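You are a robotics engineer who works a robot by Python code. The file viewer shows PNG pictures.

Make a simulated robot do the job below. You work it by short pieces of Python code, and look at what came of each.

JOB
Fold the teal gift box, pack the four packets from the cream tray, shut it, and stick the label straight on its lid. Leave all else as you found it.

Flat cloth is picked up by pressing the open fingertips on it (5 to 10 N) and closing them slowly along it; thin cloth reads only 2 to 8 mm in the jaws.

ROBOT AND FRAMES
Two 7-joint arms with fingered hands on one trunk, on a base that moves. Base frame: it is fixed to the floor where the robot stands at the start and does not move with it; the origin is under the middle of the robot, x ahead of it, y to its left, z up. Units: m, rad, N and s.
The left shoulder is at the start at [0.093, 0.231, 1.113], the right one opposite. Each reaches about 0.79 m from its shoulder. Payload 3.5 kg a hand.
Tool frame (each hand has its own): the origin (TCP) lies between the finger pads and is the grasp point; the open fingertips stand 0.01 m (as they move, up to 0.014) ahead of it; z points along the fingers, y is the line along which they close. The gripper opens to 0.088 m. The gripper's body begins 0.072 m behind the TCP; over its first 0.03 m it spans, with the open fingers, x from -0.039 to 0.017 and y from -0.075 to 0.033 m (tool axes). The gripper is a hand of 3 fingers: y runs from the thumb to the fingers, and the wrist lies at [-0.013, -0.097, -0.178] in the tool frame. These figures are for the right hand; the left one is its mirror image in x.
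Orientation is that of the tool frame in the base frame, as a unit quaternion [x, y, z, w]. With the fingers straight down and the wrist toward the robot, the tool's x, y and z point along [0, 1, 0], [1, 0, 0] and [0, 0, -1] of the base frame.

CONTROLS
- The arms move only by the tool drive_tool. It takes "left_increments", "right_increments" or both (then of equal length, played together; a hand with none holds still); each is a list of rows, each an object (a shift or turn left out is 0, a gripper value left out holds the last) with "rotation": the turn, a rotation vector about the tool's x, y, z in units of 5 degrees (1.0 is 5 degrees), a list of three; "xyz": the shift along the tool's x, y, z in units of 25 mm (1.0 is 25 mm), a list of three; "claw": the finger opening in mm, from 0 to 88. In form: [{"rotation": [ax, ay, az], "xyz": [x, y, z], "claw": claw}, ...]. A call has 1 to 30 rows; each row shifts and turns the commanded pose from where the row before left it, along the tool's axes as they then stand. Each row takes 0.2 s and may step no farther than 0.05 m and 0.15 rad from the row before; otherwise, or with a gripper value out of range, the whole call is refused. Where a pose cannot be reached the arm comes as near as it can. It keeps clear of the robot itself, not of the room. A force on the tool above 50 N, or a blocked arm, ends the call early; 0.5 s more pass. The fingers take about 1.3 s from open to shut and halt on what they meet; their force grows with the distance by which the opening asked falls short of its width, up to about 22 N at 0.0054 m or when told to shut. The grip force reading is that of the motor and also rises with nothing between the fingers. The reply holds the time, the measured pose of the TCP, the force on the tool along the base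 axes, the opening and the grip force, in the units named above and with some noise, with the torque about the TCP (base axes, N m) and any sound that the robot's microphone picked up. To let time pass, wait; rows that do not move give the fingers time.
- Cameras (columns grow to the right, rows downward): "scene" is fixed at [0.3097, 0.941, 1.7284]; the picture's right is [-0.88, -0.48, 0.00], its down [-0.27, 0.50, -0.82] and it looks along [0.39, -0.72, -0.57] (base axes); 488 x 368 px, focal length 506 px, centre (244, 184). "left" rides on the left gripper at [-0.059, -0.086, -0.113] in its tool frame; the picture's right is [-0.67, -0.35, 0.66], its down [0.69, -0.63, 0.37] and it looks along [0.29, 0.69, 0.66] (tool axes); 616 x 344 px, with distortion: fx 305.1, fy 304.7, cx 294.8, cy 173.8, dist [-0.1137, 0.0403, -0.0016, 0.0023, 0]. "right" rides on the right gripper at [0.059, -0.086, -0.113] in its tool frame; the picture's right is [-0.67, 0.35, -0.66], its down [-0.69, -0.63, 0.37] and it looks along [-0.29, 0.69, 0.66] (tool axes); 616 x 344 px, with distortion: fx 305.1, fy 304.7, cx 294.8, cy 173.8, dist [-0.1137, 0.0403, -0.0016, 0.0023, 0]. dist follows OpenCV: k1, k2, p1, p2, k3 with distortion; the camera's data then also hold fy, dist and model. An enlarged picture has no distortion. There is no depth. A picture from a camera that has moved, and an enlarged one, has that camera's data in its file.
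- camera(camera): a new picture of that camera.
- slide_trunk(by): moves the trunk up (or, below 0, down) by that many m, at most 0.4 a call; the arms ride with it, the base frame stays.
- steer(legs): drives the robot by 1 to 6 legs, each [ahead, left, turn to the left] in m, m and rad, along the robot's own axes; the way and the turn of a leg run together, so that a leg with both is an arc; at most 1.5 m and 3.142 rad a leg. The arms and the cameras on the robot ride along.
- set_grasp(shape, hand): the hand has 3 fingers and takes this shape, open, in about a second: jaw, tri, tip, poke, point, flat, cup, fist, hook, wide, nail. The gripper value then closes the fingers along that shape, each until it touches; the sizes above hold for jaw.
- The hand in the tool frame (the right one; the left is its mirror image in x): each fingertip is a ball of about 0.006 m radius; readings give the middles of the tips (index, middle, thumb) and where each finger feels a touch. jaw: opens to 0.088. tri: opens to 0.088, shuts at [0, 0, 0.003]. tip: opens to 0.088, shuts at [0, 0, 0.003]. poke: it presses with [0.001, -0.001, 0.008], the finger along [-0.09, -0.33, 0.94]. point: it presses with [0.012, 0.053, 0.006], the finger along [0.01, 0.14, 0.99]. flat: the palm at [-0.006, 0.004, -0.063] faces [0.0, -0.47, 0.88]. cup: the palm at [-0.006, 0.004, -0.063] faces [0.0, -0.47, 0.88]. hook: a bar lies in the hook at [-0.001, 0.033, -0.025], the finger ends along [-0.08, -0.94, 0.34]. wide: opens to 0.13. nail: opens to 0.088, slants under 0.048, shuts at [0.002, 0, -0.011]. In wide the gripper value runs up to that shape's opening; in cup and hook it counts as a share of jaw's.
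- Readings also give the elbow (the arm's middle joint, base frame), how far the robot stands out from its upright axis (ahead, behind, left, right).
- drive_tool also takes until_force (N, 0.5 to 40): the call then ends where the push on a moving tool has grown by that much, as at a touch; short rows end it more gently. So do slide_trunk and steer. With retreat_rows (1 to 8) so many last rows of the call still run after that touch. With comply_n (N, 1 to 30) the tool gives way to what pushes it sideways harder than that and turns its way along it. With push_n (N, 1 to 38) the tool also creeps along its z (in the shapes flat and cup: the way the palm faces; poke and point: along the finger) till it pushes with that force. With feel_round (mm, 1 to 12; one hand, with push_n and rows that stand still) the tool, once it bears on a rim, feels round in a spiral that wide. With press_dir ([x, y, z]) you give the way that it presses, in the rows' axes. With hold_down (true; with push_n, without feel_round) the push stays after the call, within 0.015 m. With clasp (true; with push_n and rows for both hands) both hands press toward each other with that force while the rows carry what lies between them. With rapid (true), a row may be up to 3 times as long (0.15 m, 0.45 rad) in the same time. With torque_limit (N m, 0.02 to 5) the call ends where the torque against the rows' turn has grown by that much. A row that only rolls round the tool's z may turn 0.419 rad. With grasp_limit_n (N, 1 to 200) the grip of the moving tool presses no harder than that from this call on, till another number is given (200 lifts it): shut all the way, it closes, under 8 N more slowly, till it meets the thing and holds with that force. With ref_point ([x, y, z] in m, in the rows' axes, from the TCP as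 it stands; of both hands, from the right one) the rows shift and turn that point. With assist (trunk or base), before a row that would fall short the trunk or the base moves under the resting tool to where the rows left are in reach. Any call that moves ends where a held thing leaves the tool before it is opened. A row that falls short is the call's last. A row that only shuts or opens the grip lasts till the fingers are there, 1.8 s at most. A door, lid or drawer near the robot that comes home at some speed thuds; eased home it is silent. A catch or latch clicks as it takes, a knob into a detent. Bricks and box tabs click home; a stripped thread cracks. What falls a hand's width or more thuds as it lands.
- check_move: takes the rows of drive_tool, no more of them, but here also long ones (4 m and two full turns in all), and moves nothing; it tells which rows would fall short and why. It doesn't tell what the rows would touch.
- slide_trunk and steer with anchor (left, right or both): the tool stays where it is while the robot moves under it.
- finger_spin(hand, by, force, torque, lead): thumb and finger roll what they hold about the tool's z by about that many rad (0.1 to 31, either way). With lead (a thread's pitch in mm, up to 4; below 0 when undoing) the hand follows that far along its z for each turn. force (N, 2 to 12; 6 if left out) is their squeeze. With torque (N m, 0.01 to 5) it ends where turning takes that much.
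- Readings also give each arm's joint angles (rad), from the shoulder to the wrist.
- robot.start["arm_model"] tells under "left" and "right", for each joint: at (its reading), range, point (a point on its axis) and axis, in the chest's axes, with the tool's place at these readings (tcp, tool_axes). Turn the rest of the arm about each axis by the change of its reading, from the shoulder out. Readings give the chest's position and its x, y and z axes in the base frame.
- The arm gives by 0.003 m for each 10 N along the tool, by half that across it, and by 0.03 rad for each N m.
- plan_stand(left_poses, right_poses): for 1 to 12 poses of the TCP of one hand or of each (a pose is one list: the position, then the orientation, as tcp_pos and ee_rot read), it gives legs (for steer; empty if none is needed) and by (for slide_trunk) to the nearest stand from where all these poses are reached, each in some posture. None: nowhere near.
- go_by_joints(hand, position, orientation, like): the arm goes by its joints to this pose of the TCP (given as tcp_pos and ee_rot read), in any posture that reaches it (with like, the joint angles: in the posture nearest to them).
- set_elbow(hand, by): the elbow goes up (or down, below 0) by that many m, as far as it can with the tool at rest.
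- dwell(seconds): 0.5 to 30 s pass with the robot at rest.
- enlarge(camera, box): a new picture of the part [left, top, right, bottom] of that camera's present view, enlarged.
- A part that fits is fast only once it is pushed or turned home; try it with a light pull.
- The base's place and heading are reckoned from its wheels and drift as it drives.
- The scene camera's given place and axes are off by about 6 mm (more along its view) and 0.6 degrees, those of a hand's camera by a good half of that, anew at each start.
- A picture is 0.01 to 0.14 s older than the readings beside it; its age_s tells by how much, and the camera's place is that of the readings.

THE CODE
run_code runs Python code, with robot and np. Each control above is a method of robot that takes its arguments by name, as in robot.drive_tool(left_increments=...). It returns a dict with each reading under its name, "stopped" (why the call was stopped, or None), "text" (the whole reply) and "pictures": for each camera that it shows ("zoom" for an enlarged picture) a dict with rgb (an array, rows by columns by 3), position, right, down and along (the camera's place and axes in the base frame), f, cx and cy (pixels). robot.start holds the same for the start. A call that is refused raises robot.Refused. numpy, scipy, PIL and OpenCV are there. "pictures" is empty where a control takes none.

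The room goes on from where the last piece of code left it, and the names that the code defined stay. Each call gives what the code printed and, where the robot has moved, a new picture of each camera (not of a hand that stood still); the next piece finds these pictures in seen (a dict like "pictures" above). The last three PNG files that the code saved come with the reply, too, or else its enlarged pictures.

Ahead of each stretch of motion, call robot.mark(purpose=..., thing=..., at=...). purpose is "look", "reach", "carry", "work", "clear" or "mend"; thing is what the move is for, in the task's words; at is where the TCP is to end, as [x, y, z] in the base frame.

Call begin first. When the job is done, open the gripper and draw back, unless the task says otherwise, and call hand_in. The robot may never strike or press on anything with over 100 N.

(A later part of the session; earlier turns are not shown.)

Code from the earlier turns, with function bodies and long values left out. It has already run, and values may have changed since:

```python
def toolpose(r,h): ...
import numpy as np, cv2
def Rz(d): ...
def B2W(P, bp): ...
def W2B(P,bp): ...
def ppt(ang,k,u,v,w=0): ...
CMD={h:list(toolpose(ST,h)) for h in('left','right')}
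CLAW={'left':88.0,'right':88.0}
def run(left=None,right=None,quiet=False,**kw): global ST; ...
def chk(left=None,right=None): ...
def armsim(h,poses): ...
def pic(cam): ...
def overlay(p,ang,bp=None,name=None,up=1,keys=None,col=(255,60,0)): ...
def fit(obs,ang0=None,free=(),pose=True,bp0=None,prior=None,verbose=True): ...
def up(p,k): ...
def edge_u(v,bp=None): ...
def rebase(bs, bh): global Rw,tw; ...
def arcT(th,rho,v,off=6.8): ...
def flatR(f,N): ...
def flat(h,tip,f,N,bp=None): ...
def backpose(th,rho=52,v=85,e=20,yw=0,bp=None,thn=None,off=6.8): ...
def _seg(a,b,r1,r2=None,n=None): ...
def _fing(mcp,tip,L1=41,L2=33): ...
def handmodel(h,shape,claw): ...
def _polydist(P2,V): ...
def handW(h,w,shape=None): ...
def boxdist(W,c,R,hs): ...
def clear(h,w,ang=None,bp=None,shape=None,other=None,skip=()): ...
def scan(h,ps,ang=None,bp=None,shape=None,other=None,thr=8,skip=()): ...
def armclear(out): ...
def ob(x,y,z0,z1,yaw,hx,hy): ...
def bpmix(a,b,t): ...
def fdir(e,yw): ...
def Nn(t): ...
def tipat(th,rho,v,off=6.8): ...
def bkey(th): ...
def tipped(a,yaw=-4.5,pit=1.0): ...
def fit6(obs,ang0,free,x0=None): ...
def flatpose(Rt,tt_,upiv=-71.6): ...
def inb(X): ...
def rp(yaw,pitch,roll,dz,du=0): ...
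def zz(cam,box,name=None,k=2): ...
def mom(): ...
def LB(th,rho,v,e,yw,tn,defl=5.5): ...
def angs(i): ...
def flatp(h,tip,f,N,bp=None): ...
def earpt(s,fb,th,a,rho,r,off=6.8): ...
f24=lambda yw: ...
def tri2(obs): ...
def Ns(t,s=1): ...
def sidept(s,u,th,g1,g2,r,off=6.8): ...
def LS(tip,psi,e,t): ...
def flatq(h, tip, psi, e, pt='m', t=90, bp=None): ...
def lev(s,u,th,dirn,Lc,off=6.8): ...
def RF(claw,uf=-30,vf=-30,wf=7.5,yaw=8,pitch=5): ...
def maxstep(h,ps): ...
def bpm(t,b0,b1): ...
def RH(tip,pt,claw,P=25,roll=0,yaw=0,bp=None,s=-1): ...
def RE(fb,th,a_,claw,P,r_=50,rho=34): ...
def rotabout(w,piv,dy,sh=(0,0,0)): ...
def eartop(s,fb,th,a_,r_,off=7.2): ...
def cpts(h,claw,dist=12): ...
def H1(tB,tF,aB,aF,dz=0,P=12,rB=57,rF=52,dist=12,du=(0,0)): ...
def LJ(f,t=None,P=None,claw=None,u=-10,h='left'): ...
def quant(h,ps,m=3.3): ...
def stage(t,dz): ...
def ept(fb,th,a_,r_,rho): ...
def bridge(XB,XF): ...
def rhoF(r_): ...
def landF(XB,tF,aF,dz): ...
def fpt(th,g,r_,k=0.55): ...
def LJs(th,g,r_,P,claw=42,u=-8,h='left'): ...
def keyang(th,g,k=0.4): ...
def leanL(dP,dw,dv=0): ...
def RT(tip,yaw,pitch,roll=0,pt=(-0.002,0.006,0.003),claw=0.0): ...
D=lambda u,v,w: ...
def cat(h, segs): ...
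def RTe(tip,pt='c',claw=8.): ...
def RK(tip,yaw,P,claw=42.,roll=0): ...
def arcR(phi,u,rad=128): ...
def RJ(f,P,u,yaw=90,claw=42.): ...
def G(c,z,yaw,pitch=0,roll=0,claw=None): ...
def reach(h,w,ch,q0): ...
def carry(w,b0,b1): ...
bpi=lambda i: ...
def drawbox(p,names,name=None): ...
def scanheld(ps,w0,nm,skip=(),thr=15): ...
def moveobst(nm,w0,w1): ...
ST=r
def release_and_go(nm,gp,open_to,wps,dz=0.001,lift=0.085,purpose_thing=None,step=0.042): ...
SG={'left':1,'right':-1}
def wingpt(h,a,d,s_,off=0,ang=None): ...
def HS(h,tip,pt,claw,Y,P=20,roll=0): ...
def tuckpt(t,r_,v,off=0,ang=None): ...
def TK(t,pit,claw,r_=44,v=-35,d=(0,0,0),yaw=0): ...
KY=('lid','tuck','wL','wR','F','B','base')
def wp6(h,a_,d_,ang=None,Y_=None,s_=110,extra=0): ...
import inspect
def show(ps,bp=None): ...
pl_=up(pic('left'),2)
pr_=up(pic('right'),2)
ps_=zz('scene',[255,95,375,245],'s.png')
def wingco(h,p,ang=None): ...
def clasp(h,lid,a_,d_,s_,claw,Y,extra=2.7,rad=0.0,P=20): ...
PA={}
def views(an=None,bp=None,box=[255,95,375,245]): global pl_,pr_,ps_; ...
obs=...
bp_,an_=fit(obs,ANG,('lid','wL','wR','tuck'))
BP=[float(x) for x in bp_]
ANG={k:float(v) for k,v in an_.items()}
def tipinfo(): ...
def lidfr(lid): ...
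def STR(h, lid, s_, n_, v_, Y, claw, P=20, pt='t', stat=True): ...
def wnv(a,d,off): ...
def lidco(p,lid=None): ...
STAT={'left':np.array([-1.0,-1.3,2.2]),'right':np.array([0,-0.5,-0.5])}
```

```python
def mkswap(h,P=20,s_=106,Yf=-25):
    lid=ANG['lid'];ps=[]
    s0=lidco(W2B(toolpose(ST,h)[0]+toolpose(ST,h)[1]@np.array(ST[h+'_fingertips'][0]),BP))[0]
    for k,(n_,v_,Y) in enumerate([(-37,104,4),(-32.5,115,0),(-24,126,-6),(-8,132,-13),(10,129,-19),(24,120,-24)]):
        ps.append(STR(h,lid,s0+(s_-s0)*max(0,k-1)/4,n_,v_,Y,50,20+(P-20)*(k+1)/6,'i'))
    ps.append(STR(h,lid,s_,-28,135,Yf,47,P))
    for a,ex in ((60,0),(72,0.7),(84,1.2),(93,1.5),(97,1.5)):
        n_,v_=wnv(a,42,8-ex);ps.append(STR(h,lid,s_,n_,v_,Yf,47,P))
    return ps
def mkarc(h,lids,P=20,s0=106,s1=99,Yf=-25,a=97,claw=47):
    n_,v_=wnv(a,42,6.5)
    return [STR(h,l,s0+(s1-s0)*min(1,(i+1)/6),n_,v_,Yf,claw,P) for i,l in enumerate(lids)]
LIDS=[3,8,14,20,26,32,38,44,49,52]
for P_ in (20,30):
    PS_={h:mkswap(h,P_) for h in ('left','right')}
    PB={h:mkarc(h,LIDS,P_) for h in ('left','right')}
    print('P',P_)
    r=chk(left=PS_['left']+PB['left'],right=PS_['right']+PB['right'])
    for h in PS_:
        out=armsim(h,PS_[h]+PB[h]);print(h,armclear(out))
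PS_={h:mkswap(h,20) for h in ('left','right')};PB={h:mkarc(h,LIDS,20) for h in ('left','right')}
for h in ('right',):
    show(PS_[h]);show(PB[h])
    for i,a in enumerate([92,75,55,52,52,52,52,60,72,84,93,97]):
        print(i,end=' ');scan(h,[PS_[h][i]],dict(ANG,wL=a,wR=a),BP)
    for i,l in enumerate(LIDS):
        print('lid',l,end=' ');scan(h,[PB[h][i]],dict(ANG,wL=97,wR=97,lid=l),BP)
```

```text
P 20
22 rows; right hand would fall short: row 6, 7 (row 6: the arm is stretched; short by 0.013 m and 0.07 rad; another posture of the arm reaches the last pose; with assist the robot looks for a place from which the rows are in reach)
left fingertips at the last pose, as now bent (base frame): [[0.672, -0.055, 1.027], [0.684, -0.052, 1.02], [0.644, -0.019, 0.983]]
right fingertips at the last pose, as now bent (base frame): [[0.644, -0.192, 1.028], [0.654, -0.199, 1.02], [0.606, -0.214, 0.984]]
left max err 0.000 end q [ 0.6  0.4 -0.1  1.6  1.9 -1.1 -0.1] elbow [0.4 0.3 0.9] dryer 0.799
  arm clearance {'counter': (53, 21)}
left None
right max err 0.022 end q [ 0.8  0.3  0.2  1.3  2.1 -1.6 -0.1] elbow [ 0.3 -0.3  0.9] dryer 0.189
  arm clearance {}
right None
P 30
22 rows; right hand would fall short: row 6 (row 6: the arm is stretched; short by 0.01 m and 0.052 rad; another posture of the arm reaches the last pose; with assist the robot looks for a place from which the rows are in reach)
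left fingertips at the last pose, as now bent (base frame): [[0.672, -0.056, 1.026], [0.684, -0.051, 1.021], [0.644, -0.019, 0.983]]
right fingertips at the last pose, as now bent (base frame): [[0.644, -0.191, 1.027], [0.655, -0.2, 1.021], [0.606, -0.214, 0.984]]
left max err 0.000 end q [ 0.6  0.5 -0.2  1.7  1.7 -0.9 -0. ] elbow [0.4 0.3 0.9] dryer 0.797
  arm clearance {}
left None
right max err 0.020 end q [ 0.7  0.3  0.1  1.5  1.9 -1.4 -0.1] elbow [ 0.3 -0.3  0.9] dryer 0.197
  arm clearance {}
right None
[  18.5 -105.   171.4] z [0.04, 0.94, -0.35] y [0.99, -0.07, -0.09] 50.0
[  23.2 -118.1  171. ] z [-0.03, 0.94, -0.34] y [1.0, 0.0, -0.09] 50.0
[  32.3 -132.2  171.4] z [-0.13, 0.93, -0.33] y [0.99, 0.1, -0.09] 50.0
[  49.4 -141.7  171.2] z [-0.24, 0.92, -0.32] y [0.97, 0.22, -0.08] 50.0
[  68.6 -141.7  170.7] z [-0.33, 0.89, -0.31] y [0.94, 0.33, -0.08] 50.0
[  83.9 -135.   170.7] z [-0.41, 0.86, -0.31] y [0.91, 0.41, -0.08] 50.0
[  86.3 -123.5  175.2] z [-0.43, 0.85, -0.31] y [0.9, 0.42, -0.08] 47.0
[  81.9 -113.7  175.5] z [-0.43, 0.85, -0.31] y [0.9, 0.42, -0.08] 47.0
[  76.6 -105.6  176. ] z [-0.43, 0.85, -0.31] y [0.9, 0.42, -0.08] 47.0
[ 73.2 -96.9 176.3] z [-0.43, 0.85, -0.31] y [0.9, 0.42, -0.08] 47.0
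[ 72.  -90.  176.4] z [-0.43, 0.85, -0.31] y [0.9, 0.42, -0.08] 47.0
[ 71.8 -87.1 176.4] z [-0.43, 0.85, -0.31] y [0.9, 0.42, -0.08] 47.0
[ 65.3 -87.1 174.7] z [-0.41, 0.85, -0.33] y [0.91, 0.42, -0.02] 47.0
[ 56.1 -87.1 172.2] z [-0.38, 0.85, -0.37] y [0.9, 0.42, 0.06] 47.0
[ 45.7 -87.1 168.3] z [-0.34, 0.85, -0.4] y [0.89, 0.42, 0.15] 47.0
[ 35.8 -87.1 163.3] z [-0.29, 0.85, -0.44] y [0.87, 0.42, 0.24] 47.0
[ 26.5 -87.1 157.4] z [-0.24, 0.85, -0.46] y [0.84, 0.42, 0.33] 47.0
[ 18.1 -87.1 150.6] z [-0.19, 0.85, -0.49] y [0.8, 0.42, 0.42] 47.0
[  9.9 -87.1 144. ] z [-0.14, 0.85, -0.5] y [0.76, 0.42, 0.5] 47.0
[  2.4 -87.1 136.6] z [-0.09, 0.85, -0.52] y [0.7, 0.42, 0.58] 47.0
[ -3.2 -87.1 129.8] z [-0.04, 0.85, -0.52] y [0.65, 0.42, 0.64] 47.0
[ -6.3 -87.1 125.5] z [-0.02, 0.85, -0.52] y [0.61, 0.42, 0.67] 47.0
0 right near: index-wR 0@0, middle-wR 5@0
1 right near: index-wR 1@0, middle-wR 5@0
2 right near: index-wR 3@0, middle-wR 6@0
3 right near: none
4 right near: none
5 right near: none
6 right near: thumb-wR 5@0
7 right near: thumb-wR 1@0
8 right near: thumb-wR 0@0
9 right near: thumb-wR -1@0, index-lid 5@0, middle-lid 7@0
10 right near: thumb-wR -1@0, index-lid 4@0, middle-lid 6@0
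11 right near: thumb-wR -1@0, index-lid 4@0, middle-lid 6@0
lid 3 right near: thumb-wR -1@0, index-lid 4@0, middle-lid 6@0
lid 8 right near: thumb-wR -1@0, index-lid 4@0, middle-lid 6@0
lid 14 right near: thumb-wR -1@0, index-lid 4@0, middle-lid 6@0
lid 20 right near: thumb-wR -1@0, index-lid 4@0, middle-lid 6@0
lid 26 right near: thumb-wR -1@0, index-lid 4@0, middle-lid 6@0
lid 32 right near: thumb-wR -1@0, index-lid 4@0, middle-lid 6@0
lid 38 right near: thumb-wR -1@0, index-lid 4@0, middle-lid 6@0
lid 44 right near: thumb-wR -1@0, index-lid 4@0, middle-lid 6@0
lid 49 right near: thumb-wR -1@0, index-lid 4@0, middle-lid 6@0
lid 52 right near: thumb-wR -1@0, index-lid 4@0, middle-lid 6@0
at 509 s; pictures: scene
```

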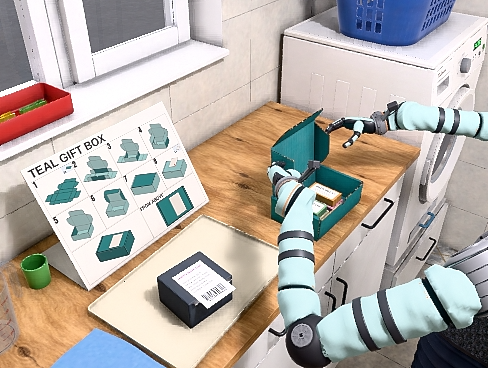

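```python
def mkswap(h,P=20,s_=106,Yf=-21,cf=49):
    lid=ANG['lid'];ps=[]
    s0=lidco(W2B(toolpose(ST,h)[0]+toolpose(ST,h)[1]@np.array(ST[h+'_fingertips'][0]),BP))[0]
    for k,(n_,v_,Y) in enumerate([(-37,104,5),(-32.5,115,2),(-24,126,-3),(-8,133,-8),(10,132,-13),(24,125,-17)]):
        ps.append(STR(h,lid,s0+(s_-2-s0)*max(0,k-1)/4,n_,v_,Y,50,20+(P-20)*(k+1)/6,'i'))
    ps.append(STR(h,lid,s_,-29,135,-18,50,P))
    for a,ex,Y in ((60,0,-19),(72,0.7,-20),(84,1.2,Yf),(93,1.5,Yf),(97,1.5,Yf)):
        n_,v_=wnv(a,42,8-ex);ps.append(STR(h,lid,s_,n_,v_,Y,cf if a>80 else 50,P))
    return ps
P_=35
PS_={h:mkswap(h,P_,Yf=-22,cf=45) for h in ('left','right')}
PB={h:mkarc(h,LIDS,P_,Yf=-22,claw=45) for h in ('left','right')}
r=chk(left=PS_['left']+PB['left'],right=PS_['right']+PB['right'])
for h in PS_:
    out=armsim(h,PS_[h]+PB[h]);print(h,armclear(out))
for h in ('right',):
    for i,a in enumerate([92,75,55,52,52,52,52,60,72,84,93,97]):
        print(i,end=' ');scan(h,[PS_[h][i]],dict(ANG,wL=a,wR=a),BP)
    for i,l in list(enumerate(LIDS))[::3]:
        print('lid',l,end=' ');scan(h,[PB[h][i]],dict(ANG,wL=97,wR=97,lid=l),BP)
    w=PS_[h][-1]
    for q in ([0.005,0.005+0.0225,0.002],[-0.009,0.006+0.0225,0.003],[0,-0.0065-0.0225,0.002]): print(lidco(W2B(w[0]+w[1]@np.array(q),BP)))
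```

```text
22 rows; every row is in reach
left fingertips at the last pose, as now bent (base frame): [[0.673, -0.053, 1.026], [0.685, -0.047, 1.021], [0.643, -0.019, 0.982]]
right fingertips at the last pose, as now bent (base frame): [[0.644, -0.194, 1.027], [0.654, -0.204, 1.022], [0.605, -0.214, 0.983]]
left max err 0.000 end q [ 0.6  0.6 -0.3  1.8  1.5 -0.7  0.1] elbow [0.4 0.4 0.9] dryer 0.792
  arm clearance {}
left None
right max err 0.000 end q [ 0.7  0.5 -0.1  1.6  1.9 -1.1 -0.2] elbow [ 0.2 -0.3  0.9] dryer 0.202
  arm clearance {}
right None
0 right near: index-wR 0@0, middle-wR 5@0
1 right near: index-wR 1@0, middle-wR 7@0
2 right near: index-wR 3@0, middle-wR 8@0
3 right near: none
4 right near: thumb-wR 7@0
5 right near: none
6 right near: thumb-wR 5@0
7 right near: thumb-wR 1@0
8 right near: thumb-wR 0@0
9 right near: thumb-wR -1@0, index-lid 4@0, middle-lid 7@0
10 right near: thumb-wR -1@0, index-lid 3@0, middle-lid 6@0
11 right near: thumb-wR -1@0, index-lid 3@0, middle-lid 6@0
lid 3 right near: thumb-wR -1@0, index-lid 3@0, middle-lid 6@0
lid 20 right near: thumb-wR -1@0, index-lid 3@0, middle-lid 6@0
lid 38 right near: thumb-wR -1@0, index-lid 3@0, middle-lid 6@0
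lid 52 right near: thumb-wR -1@0, index-lid 3@0, middle-lid 6@0
[110.6   8.8 -74.2]
[ 98.6  12.4 -80.5]
[106.5 -42.5 -98. ]
at 509 s; pictures: scene
```

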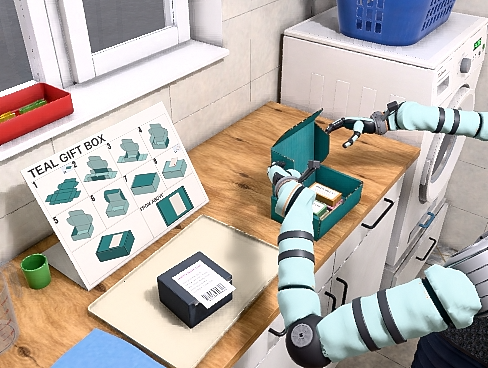

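```python
for h in PS_:
    for i,dv in ((3,2),(4,3),(5,1)):
        w=PS_[h][i];PS_[h][i]=(w[0]+D(0,SG[h]*dv,0),w[1],w[2])
robot.mark(purpose='work',thing='lid of the teal gift box',at=[float(x) for x in PS_['right'][-1][0]])
run(**{h:PS_[h]+[PS_[h][-1]]*2 for h in PS_})
ANG.update(wL=97.,wR=97.)
views()
```

```text
> left_mean force: [0.97, 2.09, -0.45]
  > left_touch: [-, -, [-0.0018, -0.0344, 0.0073]]
  > right_mean force: [0.01, -1.91, -0.74]
  > right_touch: [-, -, [0.0014, -0.0312, 0.0063]]
  > left joints allow a turn about the tool's z of: [0.873, -1.396]
  > right joints allow a turn about the tool's z of: [1.047, -0.175]
L t512.4 tcp [ 74.3  91.2 176.7] dcmd [1.9 0.7 2.4] drot [ 0.2  0.  -0.2] F [ 0.9  2.7 -0.5] w 0.0509 g 0.0 elb [0.5 0.3 1.1] q [ 1.2  0.7 -0.5  1.2  2.1 -1.3  0.8]
   tips [[99.4, 75.9, 176.8], [100.5, 83.9, 166.1], [40.2, 103.7, 178.0]]
R t512.4 tcp [ 72.5 -87.3 176. ] dcmd [ 1.1  1.4 -1. ] drot [-0.1 -0.4  0.2] F [-0.2 -2.  -1.7] w 0.0487 g 0.1 elb [ 0.4 -0.3  1.1] q [ 1.4  0.6 -0.7  0.7  2.4 -1.5  0.5]
   tips [[96.6, -71.9, 176.4], [98.3, -79.4, 164.9], [40.0, -99.8, 175.5]]
at 513 s; pictures: scene, right, left, l.png, r.png, s.png
```

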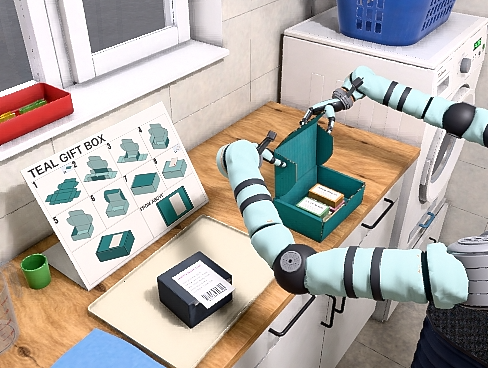

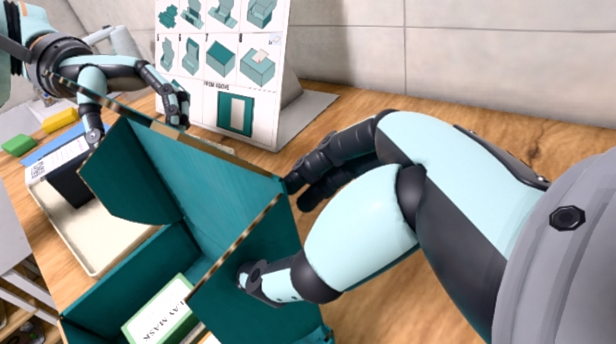

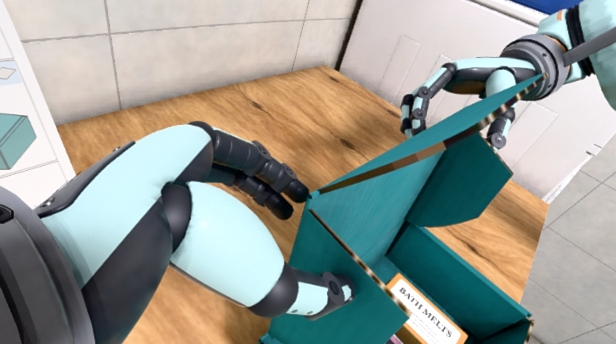

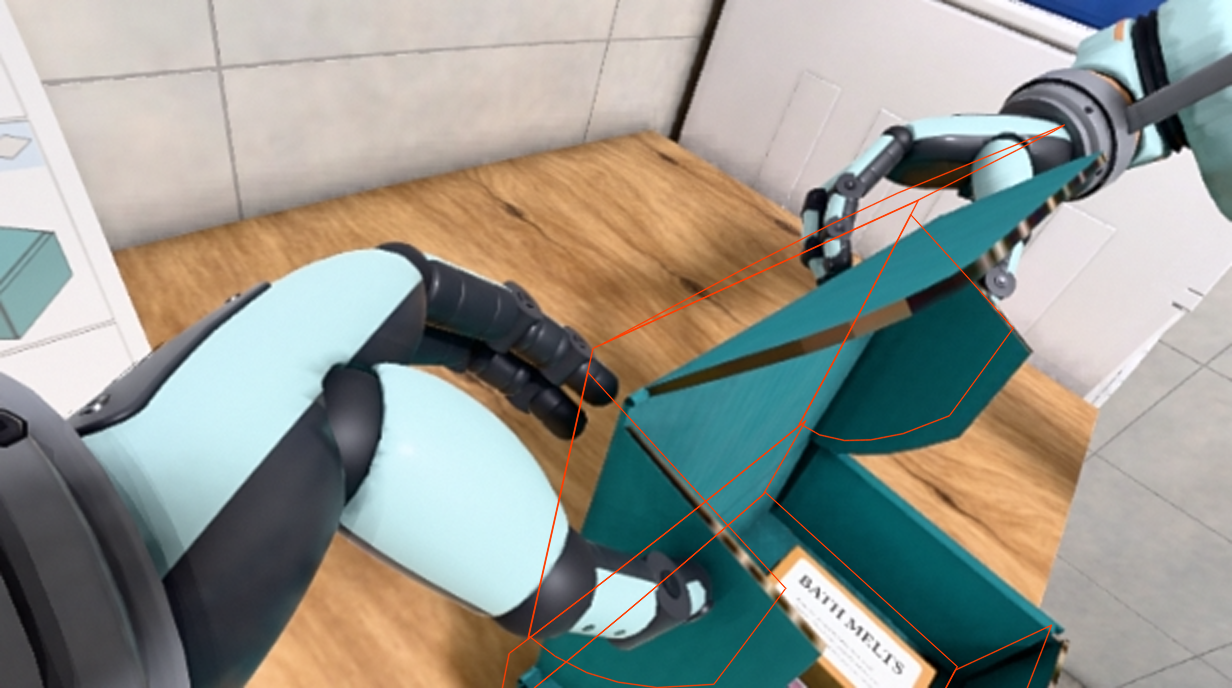

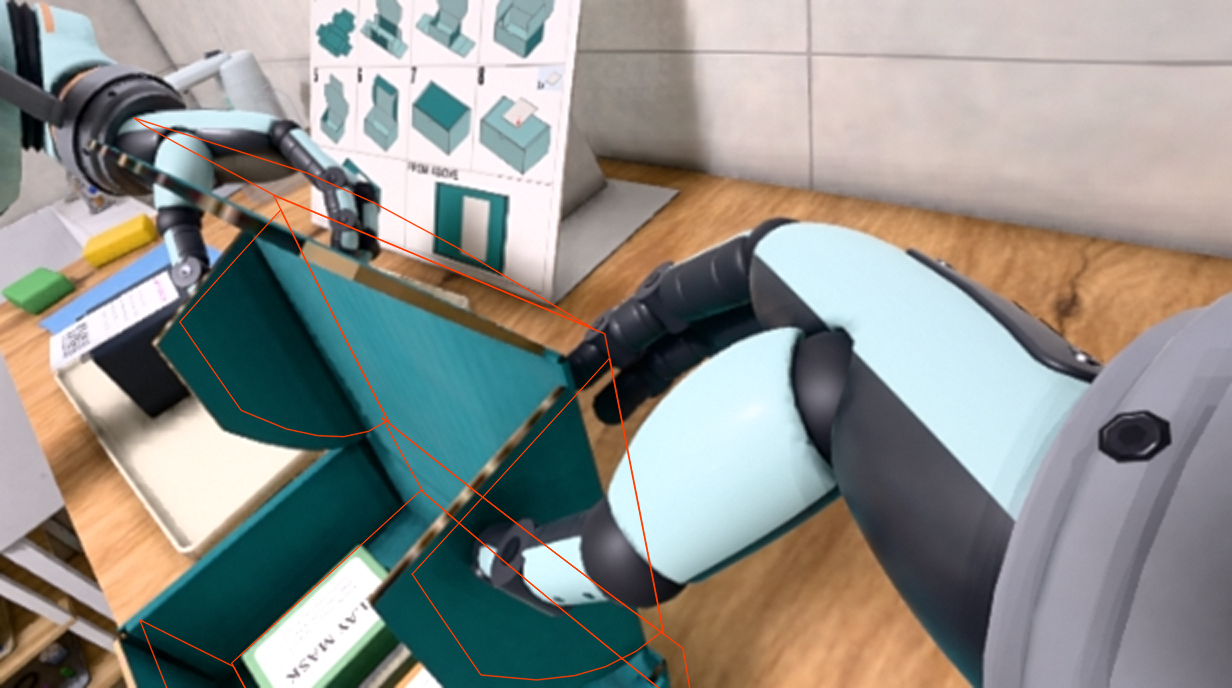

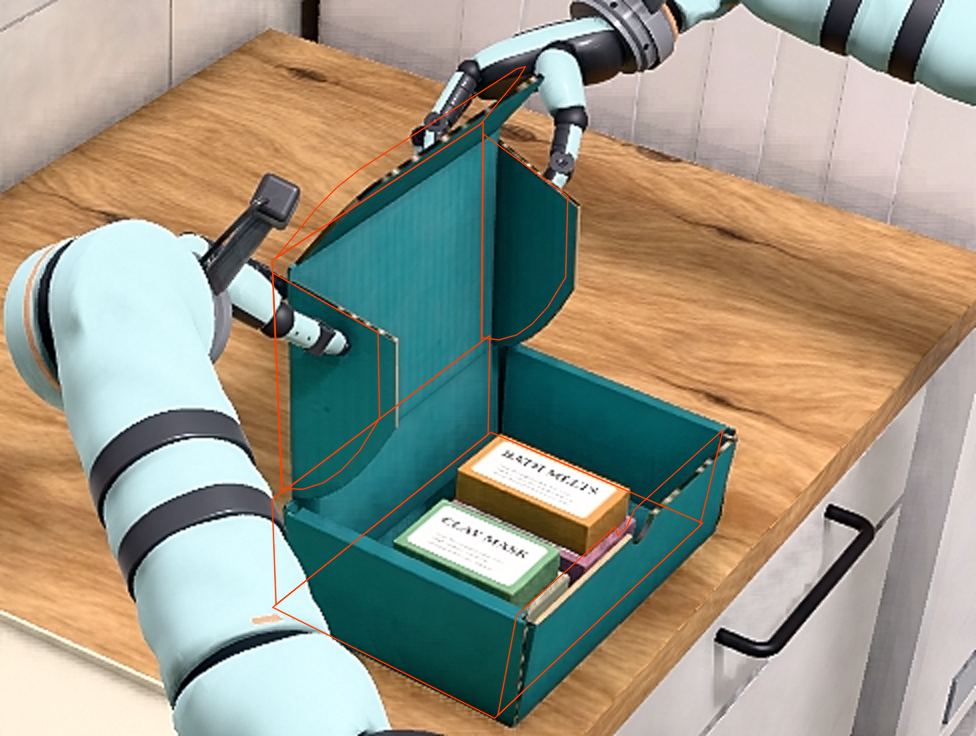

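```python
obs=[(ps_,'base',(71.6,109,0),287,616),(ps_,'base',(-71.6,109,0),513,727),(ps_,'F',(-140,106,0),527,622),(ps_,'F',(-140,-106,0),734,437),
(ps_,'lid',(280,97.2,0),291,268),(ps_,'lid',(280,-97.2,0),498,129),(ps_,'wL',(253,157,0),397,339),(ps_,'wR',(253,-157,0),579,206),
(pl_,'lid',(280,97.2,0),634,400),(pl_,'wR',(253,-157,0),1031,351),(pl_,'F',(-140,-106,0),1062,638),
(pr_,'lid',(280,-97.2,0),561,357),(pr_,'wR',(253,-157,0),374,601),(pr_,'wL',(253,157,0),158,344),(pr_,'F',(-140,106,0),121,635),
(ps_,'tuck',(336,-86,0),540,77)]
bp_,an_=fit(obs,ANG,('lid','wL','wR','tuck'))
BP=[float(x) for x in bp_]; ANG={k:float(v) for k,v in an_.items()}
print(BP)
def tipinfo():
    for h in ('left','right'):
        p,R=toolpose(ST,h)
        T=[W2B(p+R@np.array(t),BP) for t in ST[h+'_fingertips']]
        print(h,'lid s,n,v:',[lidco(t).round(1).tolist() for t in T],'thumb on wing',wingco(h,T[2]))
        print('   raw',(np.array(ST[h+'_fingertips'])*1000).round(1).tolist(),'touch',ST[h+'_touch'])
tipinfo(); print(edge_u(-109),edge_u(109))
overlay(pl_,ANG,BP,'l.png',keys=KY); overlay(pr_,ANG,BP,'r.png',keys=KY); overlay(ps_,ANG,BP,'s.png',keys=KY)
```

```text
pose [  0.6  -0.1 -10.6   0.9] d [-7.9  3.2  0.7] ang {'F': 86.4, 'B': 85.5, 'eBL': 90.0, 'eFL': 90.0, 'oL': 90.0, 'sL': 72.0, 'iL': 108.0, 'lid': 1.1, 'eBR': 90.0, 'eFR': 90.0, 'oR': 90.0, 'sR': 76.0, 'iR': 104.0, 'tuck': 36.6, 'wL': 101.3, 'wR': 98.9} res [-1.6  0.1 -1.7 -0.3  2.6  0.7 -0.4 -1.4 -0.6  1.2 -0.7  0.   1.5  0.8  0.3  0.4 -1.6 -2.   0.1 -0.9  1.1 -0.6  0.2  0.4 -1.1  0.2 -0.6 -0.1 -0.2 -0.4  1.1 -1. ]
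[0.6415954810456588, -0.119098606215619, -10.5851907960707, 0.8806445960604489]
left lid s,n,v: [[110.1, 25.2, 73.0], [99.5, 27.1, 81.0], [107.8, -33.6, 101.5]] thumb on wing [107.8  32.1  10.8]
   raw [[-4.7, 28.9, 2.5], [8.7, 27.8, 1.9], [0.6, -36.3, 2.1]] touch [None, None, [-0.0018, -0.0344, 0.0073]]
right lid s,n,v: [[109.4, 20.5, -74.8], [98.1, 22.8, -82.3], [105.1, -36.3, -102.0]] thumb on wing [105.1  35.1  10.3]
   raw [[4.9, 28.0, 2.9], [-8.9, 27.6, 2.9], [-2.1, -34.7, 2.3]] touch [None, None, [0.0014, -0.0312, 0.0063]]
-97.40741524678472 -104.20193973065089
at 513 s; pictures: l.png, r.png, s.png
```

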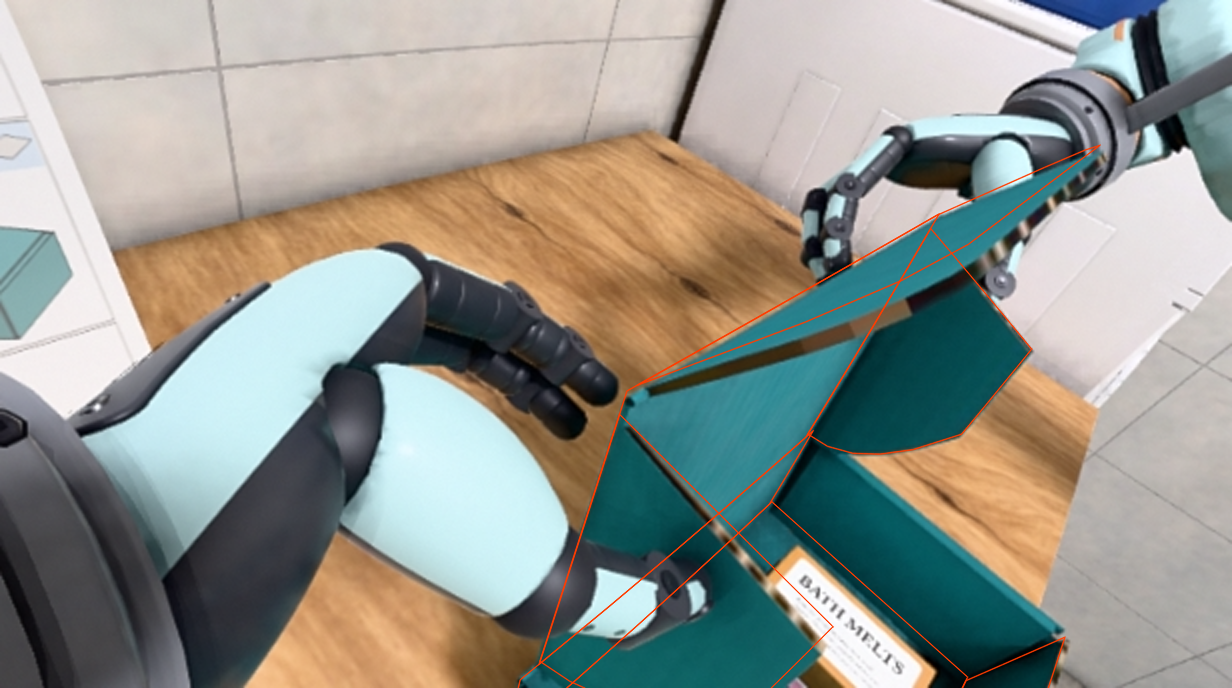

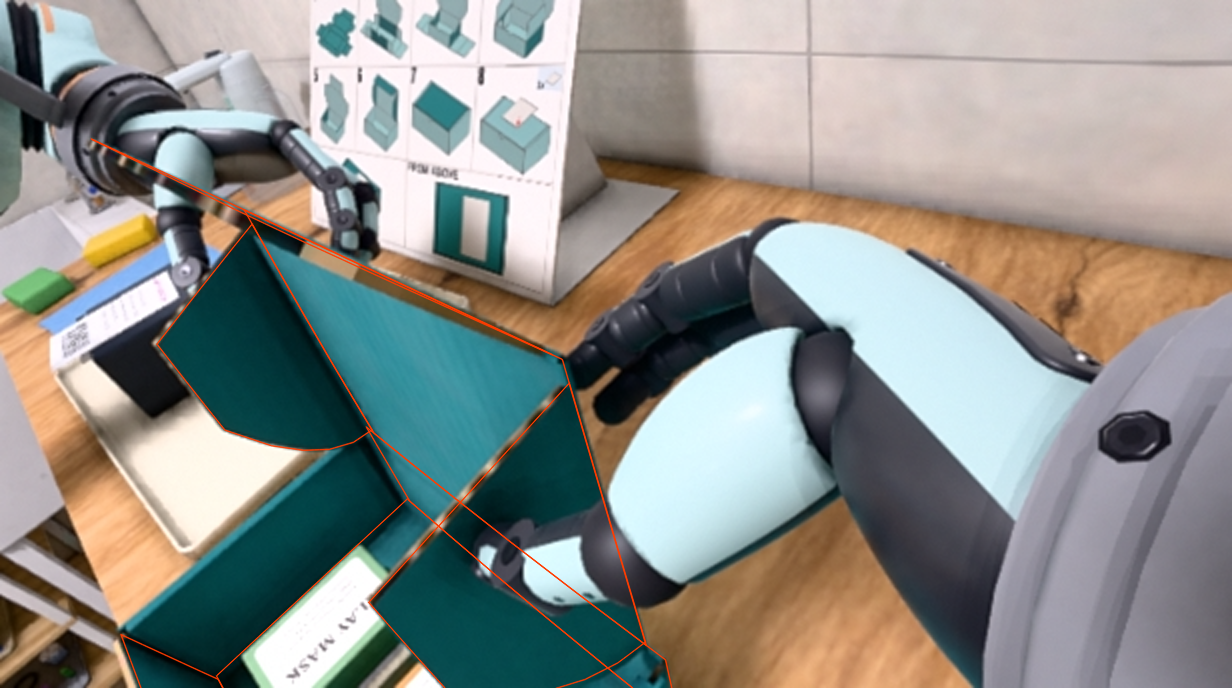

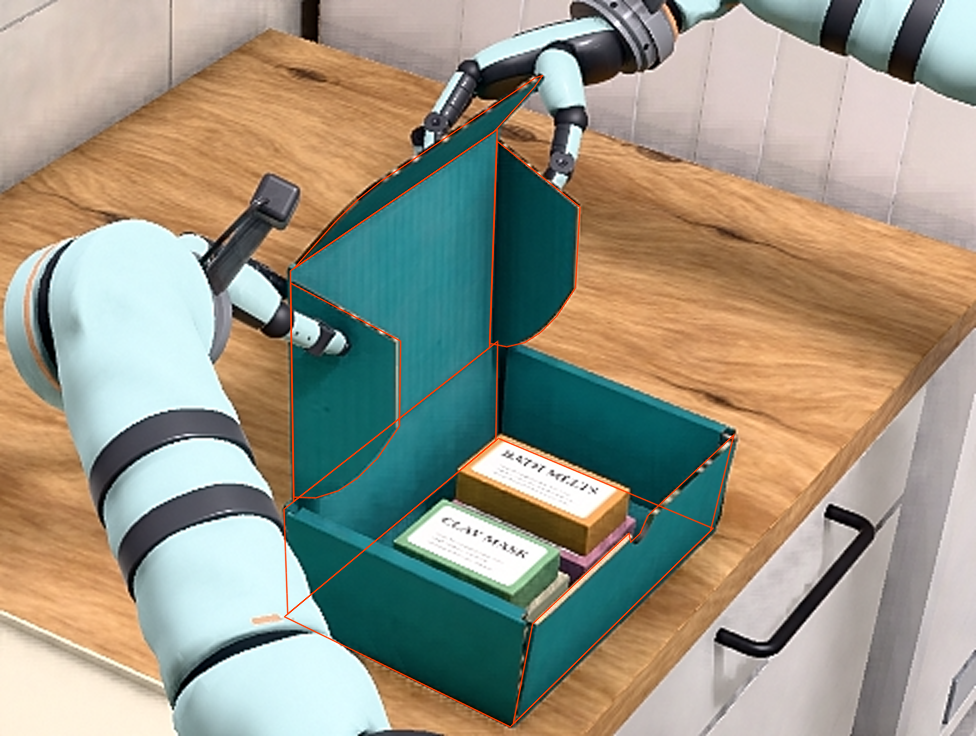

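```python
def rotlid(w,l0,l1,rad=0.0):
    o0,es0,en0=lidfr(l0);o1,es1,en1=lidfr(l1)
    A0=np.stack([es0,en0,np.cross(es0,en0)],1);A1=np.stack([es1,en1,np.cross(es1,en1)],1)
    Q=A1@A0.T;Rb=Rz(BP[2])
    p=o0+Q@(W2B(w[0],BP)-o0)-rad*es1
    return (B2W(p,BP),Rb@Q@Rb.T@w[1],w[2])
CL_={'left':27.,'right':31.}
l0=ANG['lid'];PB={};WB={}
for h in ('left','right'):
    p,R=CMD[h];ps=[]
    for c,l,rad in ((45-(45-CL_[h])*0.5,l0,0.5),(CL_[h],l0+0.5,1.5),(CL_[h],l0+3.5,3),(CL_[h],l0+8,4.5),(CL_[h],l0+13,6),(CL_[h],l0+18,7),(CL_[h],l0+23,8),(CL_[h],l0+27,8.5),(CL_[h],l0+29,9)):
        w=(p-R[:,1]*(45-c)/2000,R,c)
        ps.append(rotlid(w,l0,l,rad))
    PB[h]=ps
chk(**PB)
for h in PB: scan(h,[PB[h][-1]],dict(ANG,lid=l0+29),BP)
robot.mark(purpose='work',thing='lid of the teal gift box',at=[float(x) for x in PB['right'][-1][0]])
run(**{h:PB[h]+[PB[h][-1]]*2 for h in PB})
ANG['lid']=l0+29
views()
```

```text
9 rows; every row is in reach
left fingertips at the last pose, as now bent (base frame): [[0.701, -0.055, 1.047], [0.709, -0.048, 1.037], [0.661, -0.021, 1.022]]
right fingertips at the last pose, as now bent (base frame): [[0.672, -0.204, 1.046], [0.677, -0.213, 1.036], [0.623, -0.22, 1.022]]
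left near: thumb-wL -1@0, index-lid -0@0, middle-lid 2@0, middle-wL 7@0
right near: index-lid 0@0, thumb-wR 1@0, middle-lid 3@0, middle-wR 6@0
  > left_mean force: [0.39, 2.88, 2.59]
  > left_touch: [[-0.0057, 0.0144, 0.0039], -, [-0.0018, -0.0157, 0.0058]]
  > right_mean force: [0.0, -1.95, 1.86]
  > right_touch: [[0.0055, 0.0163, 0.0046], -, [0.0028, -0.0183, 0.0065]]
  > left joints allow a turn about the tool's z of: [1.92, -2.443]
  > right joints allow a turn about the tool's z of: [2.443, -1.047]
L t515.9 tcp [ 25.9  92.3 155.7] dcmd [-0.4  0.9  3.8] drot [-0.2  0.1 -0.4] F [0.7 1.7 1.7] w 0.0261 g 0.7 elb [0.5 0.4 1. ] q [ 0.8  0.8 -0.4  1.7  1.7 -0.9  0.6]
   tips [[38.4, 80.7, 164.3], [44.7, 88.0, 153.8], [10.6, 98.8, 146.5]]
R t515.9 tcp [ 23.6 -94.4 153.1] dcmd [-0.1 -0.6 -0.3] drot [-0.2 -0.   0.1] F [ 0.3 -2.1  1.7] w 0.0273 g 0.3 elb [ 0.3 -0.4  1. ] q [ 1.   0.8 -0.5  1.4  2.2 -1.   0.2]
   tips [[38.3, -82.2, 162.0], [45.0, -89.3, 152.6], [7.4, -99.6, 145.0]]
at 516 s; pictures: scene, right, left, l.png, r.png, s.png
```

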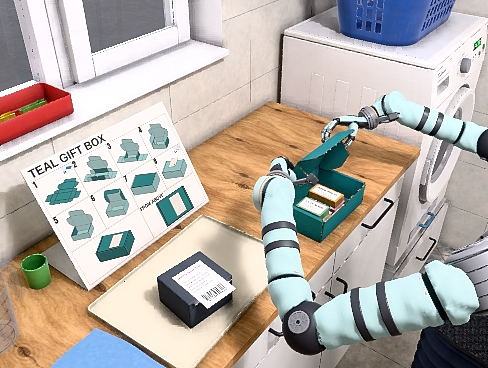

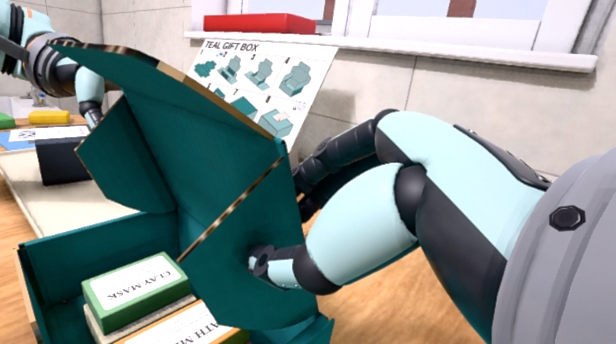

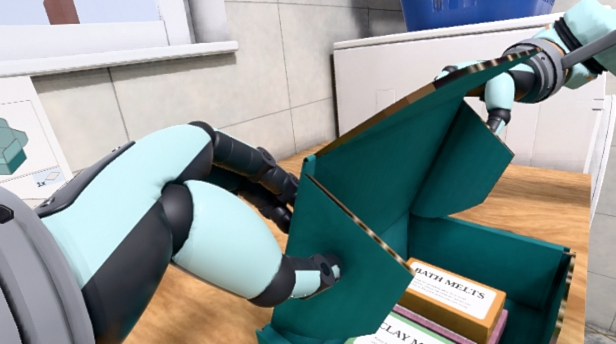

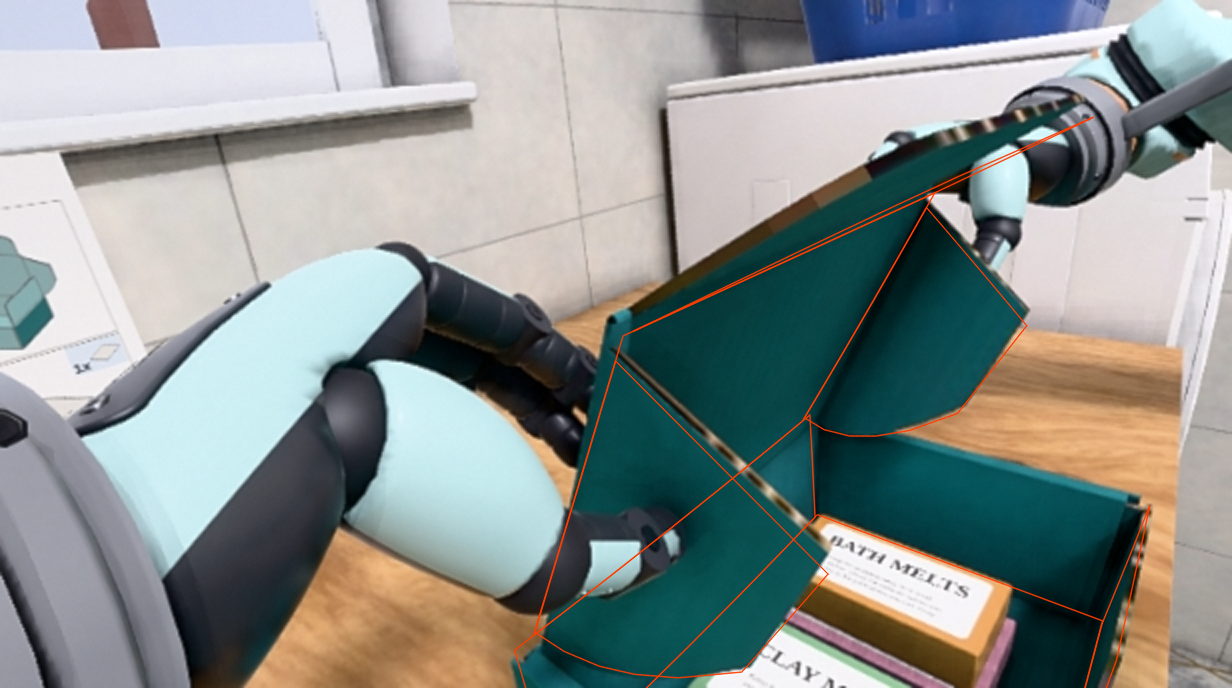

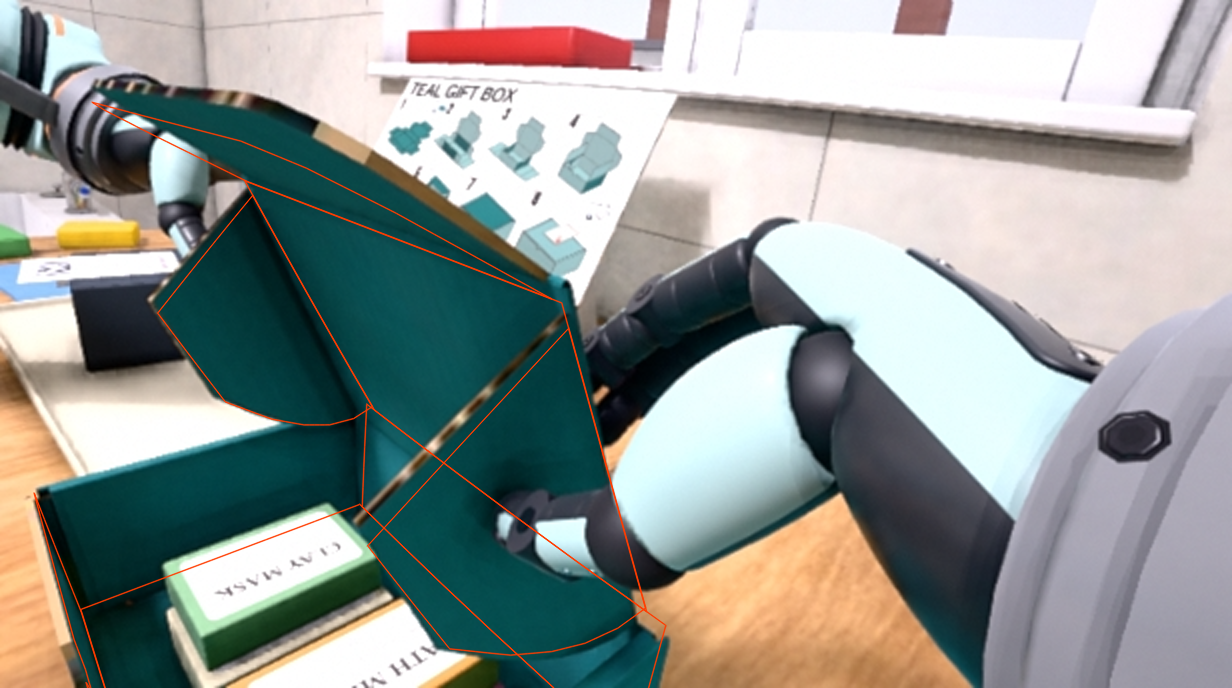

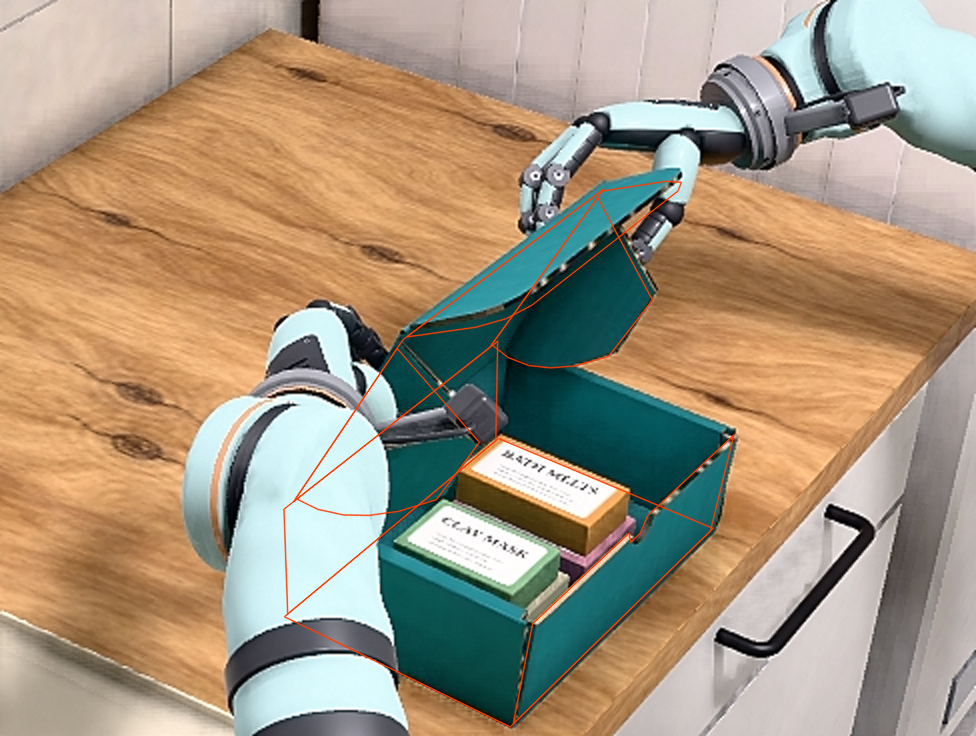

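```python
obs=[(ps_,'base',(-71.6,109,0),513,727),(ps_,'F',(-140,106,0),527,622),(ps_,'F',(-140,-106,0),734,437),
(ps_,'lid',(280,97.2,0),404,330),(ps_,'lid',(280,-97.2,0),602,183),(ps_,'wR',(253,-157,0),657,290),
(pl_,'lid',(280,97.2,0),619,317),(pl_,'wR',(253,-157,0),1027,313),(pl_,'wL',(253,157,0),828,545),(pl_,'F',(-140,-106,0),1148,507),
(pr_,'lid',(280,-97.2,0),561,283),(pr_,'wR',(253,-157,0),357,522),(pr_,'wL',(253,157,0),152,299),(pr_,'F',(-140,106,0),36,494),
(ps_,'tuck',(336,-86,0),678,173)]
bp_,an_=fit(obs,ANG,('lid','wL','wR','tuck','B'),pose=False)
bp2,an2=fit(obs,ANG,('lid','wL','wR','tuck'),pose=False)
zz('left',[380,170,480,240],'l.png'); zz('right',[140,170,240,240],'r.png')
```

```text
pose [  0.6  -0.1 -10.6   0.9] d  ang {'F': 86.4, 'B': 90.6, 'eBL': 90.0, 'eFL': 90.0, 'oL': 90.0, 'sL': 72.0, 'iL': 108.0, 'lid': 21.6, 'eBR': 90.0, 'eFR': 90.0, 'oR': 90.0, 'sR': 76.0, 'iR': 104.0, 'tuck': 38.7, 'wL': 102.5, 'wR': 99.6} res [-1.7 -0.3  2.6  0.7 -0.4 -1.4 -1.7  1.  -0.2 -0.5 -1.1  0.7 -0.7  0.3  1.8 -0.5  1.8  0.9  0.5 -0.6  1.4  0.6  0.3  0.   0.2  0.  -0.9 -0.5  0.3 -0.1]
pose [  0.6  -0.1 -10.6   0.9] d  ang {'F': 86.4, 'B': 85.5, 'eBL': 90.0, 'eFL': 90.0, 'oL': 90.0, 'sL': 72.0, 'iL': 108.0, 'lid': 28.7, 'eBR': 90.0, 'eFR': 90.0, 'oR': 90.0, 'sR': 76.0, 'iR': 104.0, 'tuck': 35.9, 'wL': 102.3, 'wR': 97.4} res [-1.7 -0.3  2.6  0.7 -0.4 -1.4 -3.1  2.3 -1.8  0.9 -3.   2.1 -1.6  2.1 -1.4  1.9 -1.4  2.6  0.5 -0.6  2.3  2.5  4.2  3.1  4.   2.9 -0.9 -0.5 -1.6  0.6]
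at 516 s; pictures: l.png, r.png
```

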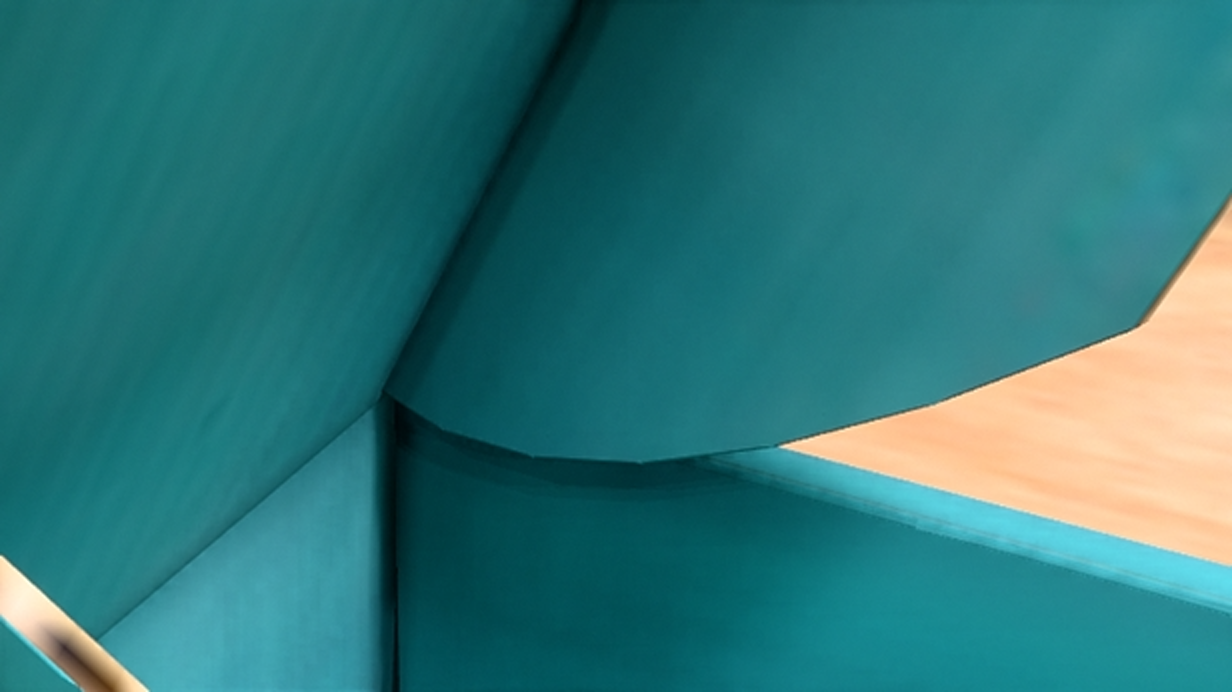

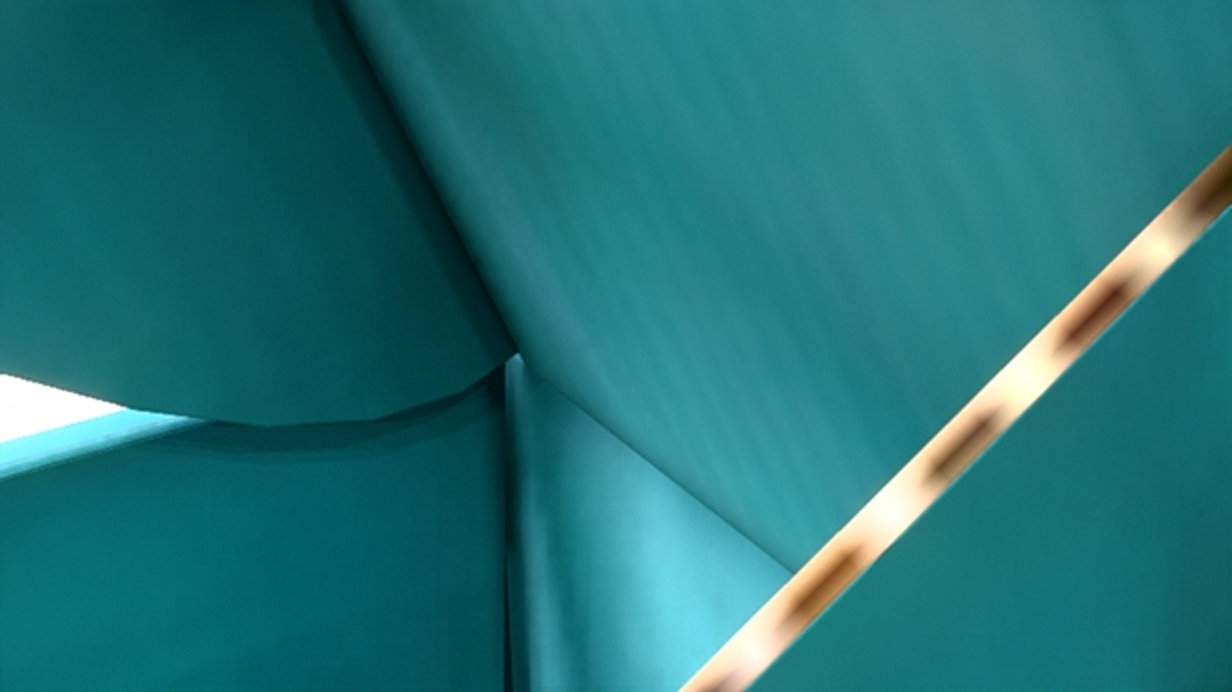

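```python
ANG={k:float(v) for k,v in an_.items()}
l0=ANG['lid'];PB={}
for h in ('left','right'):
    w=(CMD[h][0],CMD[h][1],CLAW[h])
    PB[h]=[rotlid(w,l0,l0+dl,rad) for dl,rad in ((3,0),(8.5,0.3),(14.5,0.6),(20.5,0.9),(26.5,1.2),(32,1.5),(36.5,1.5),(39.5,1.5),(40.5,1.5))]
chk(**PB)
for h in PB: scan(h,[PB[h][-1]],dict(ANG,lid=l0+40.5),BP); armclear(armsim(h,PB[h]))
```

```text
9 rows; every row is in reach
left fingertips at the last pose, as now bent (base frame): [[0.644, -0.04, 1.0], [0.656, -0.034, 0.996], [0.637, -0.02, 0.969]]
right fingertips at the last pose, as now bent (base frame): [[0.613, -0.197, 0.998], [0.624, -0.205, 0.995], [0.599, -0.212, 0.965]]
left near: index-lid -1@0, thumb-wL -0@0, middle-lid 3@0, middle-wL 8@0
left max err 0.000 end q [ 0.5  0.6 -0.3  1.9  1.7 -0.4 -0.6] elbow [0.4 0.4 0.9] dryer 0.798
  arm clearance {'counter': (56, 8)}
right near: index-lid -0@0, thumb-wR 2@0, middle-lid 3@0, thumb-sR 6@0, thumb-iR 6@0, middle-wR 6@0
right max err 0.000 end q [ 0.5  0.4 -0.1  1.6  2.1 -1.  -0.8] elbow [ 0.2 -0.3  0.9] dryer 0.242
  arm clearance {'counter': (58, 8)}
at 516 s; pictures: scene
```

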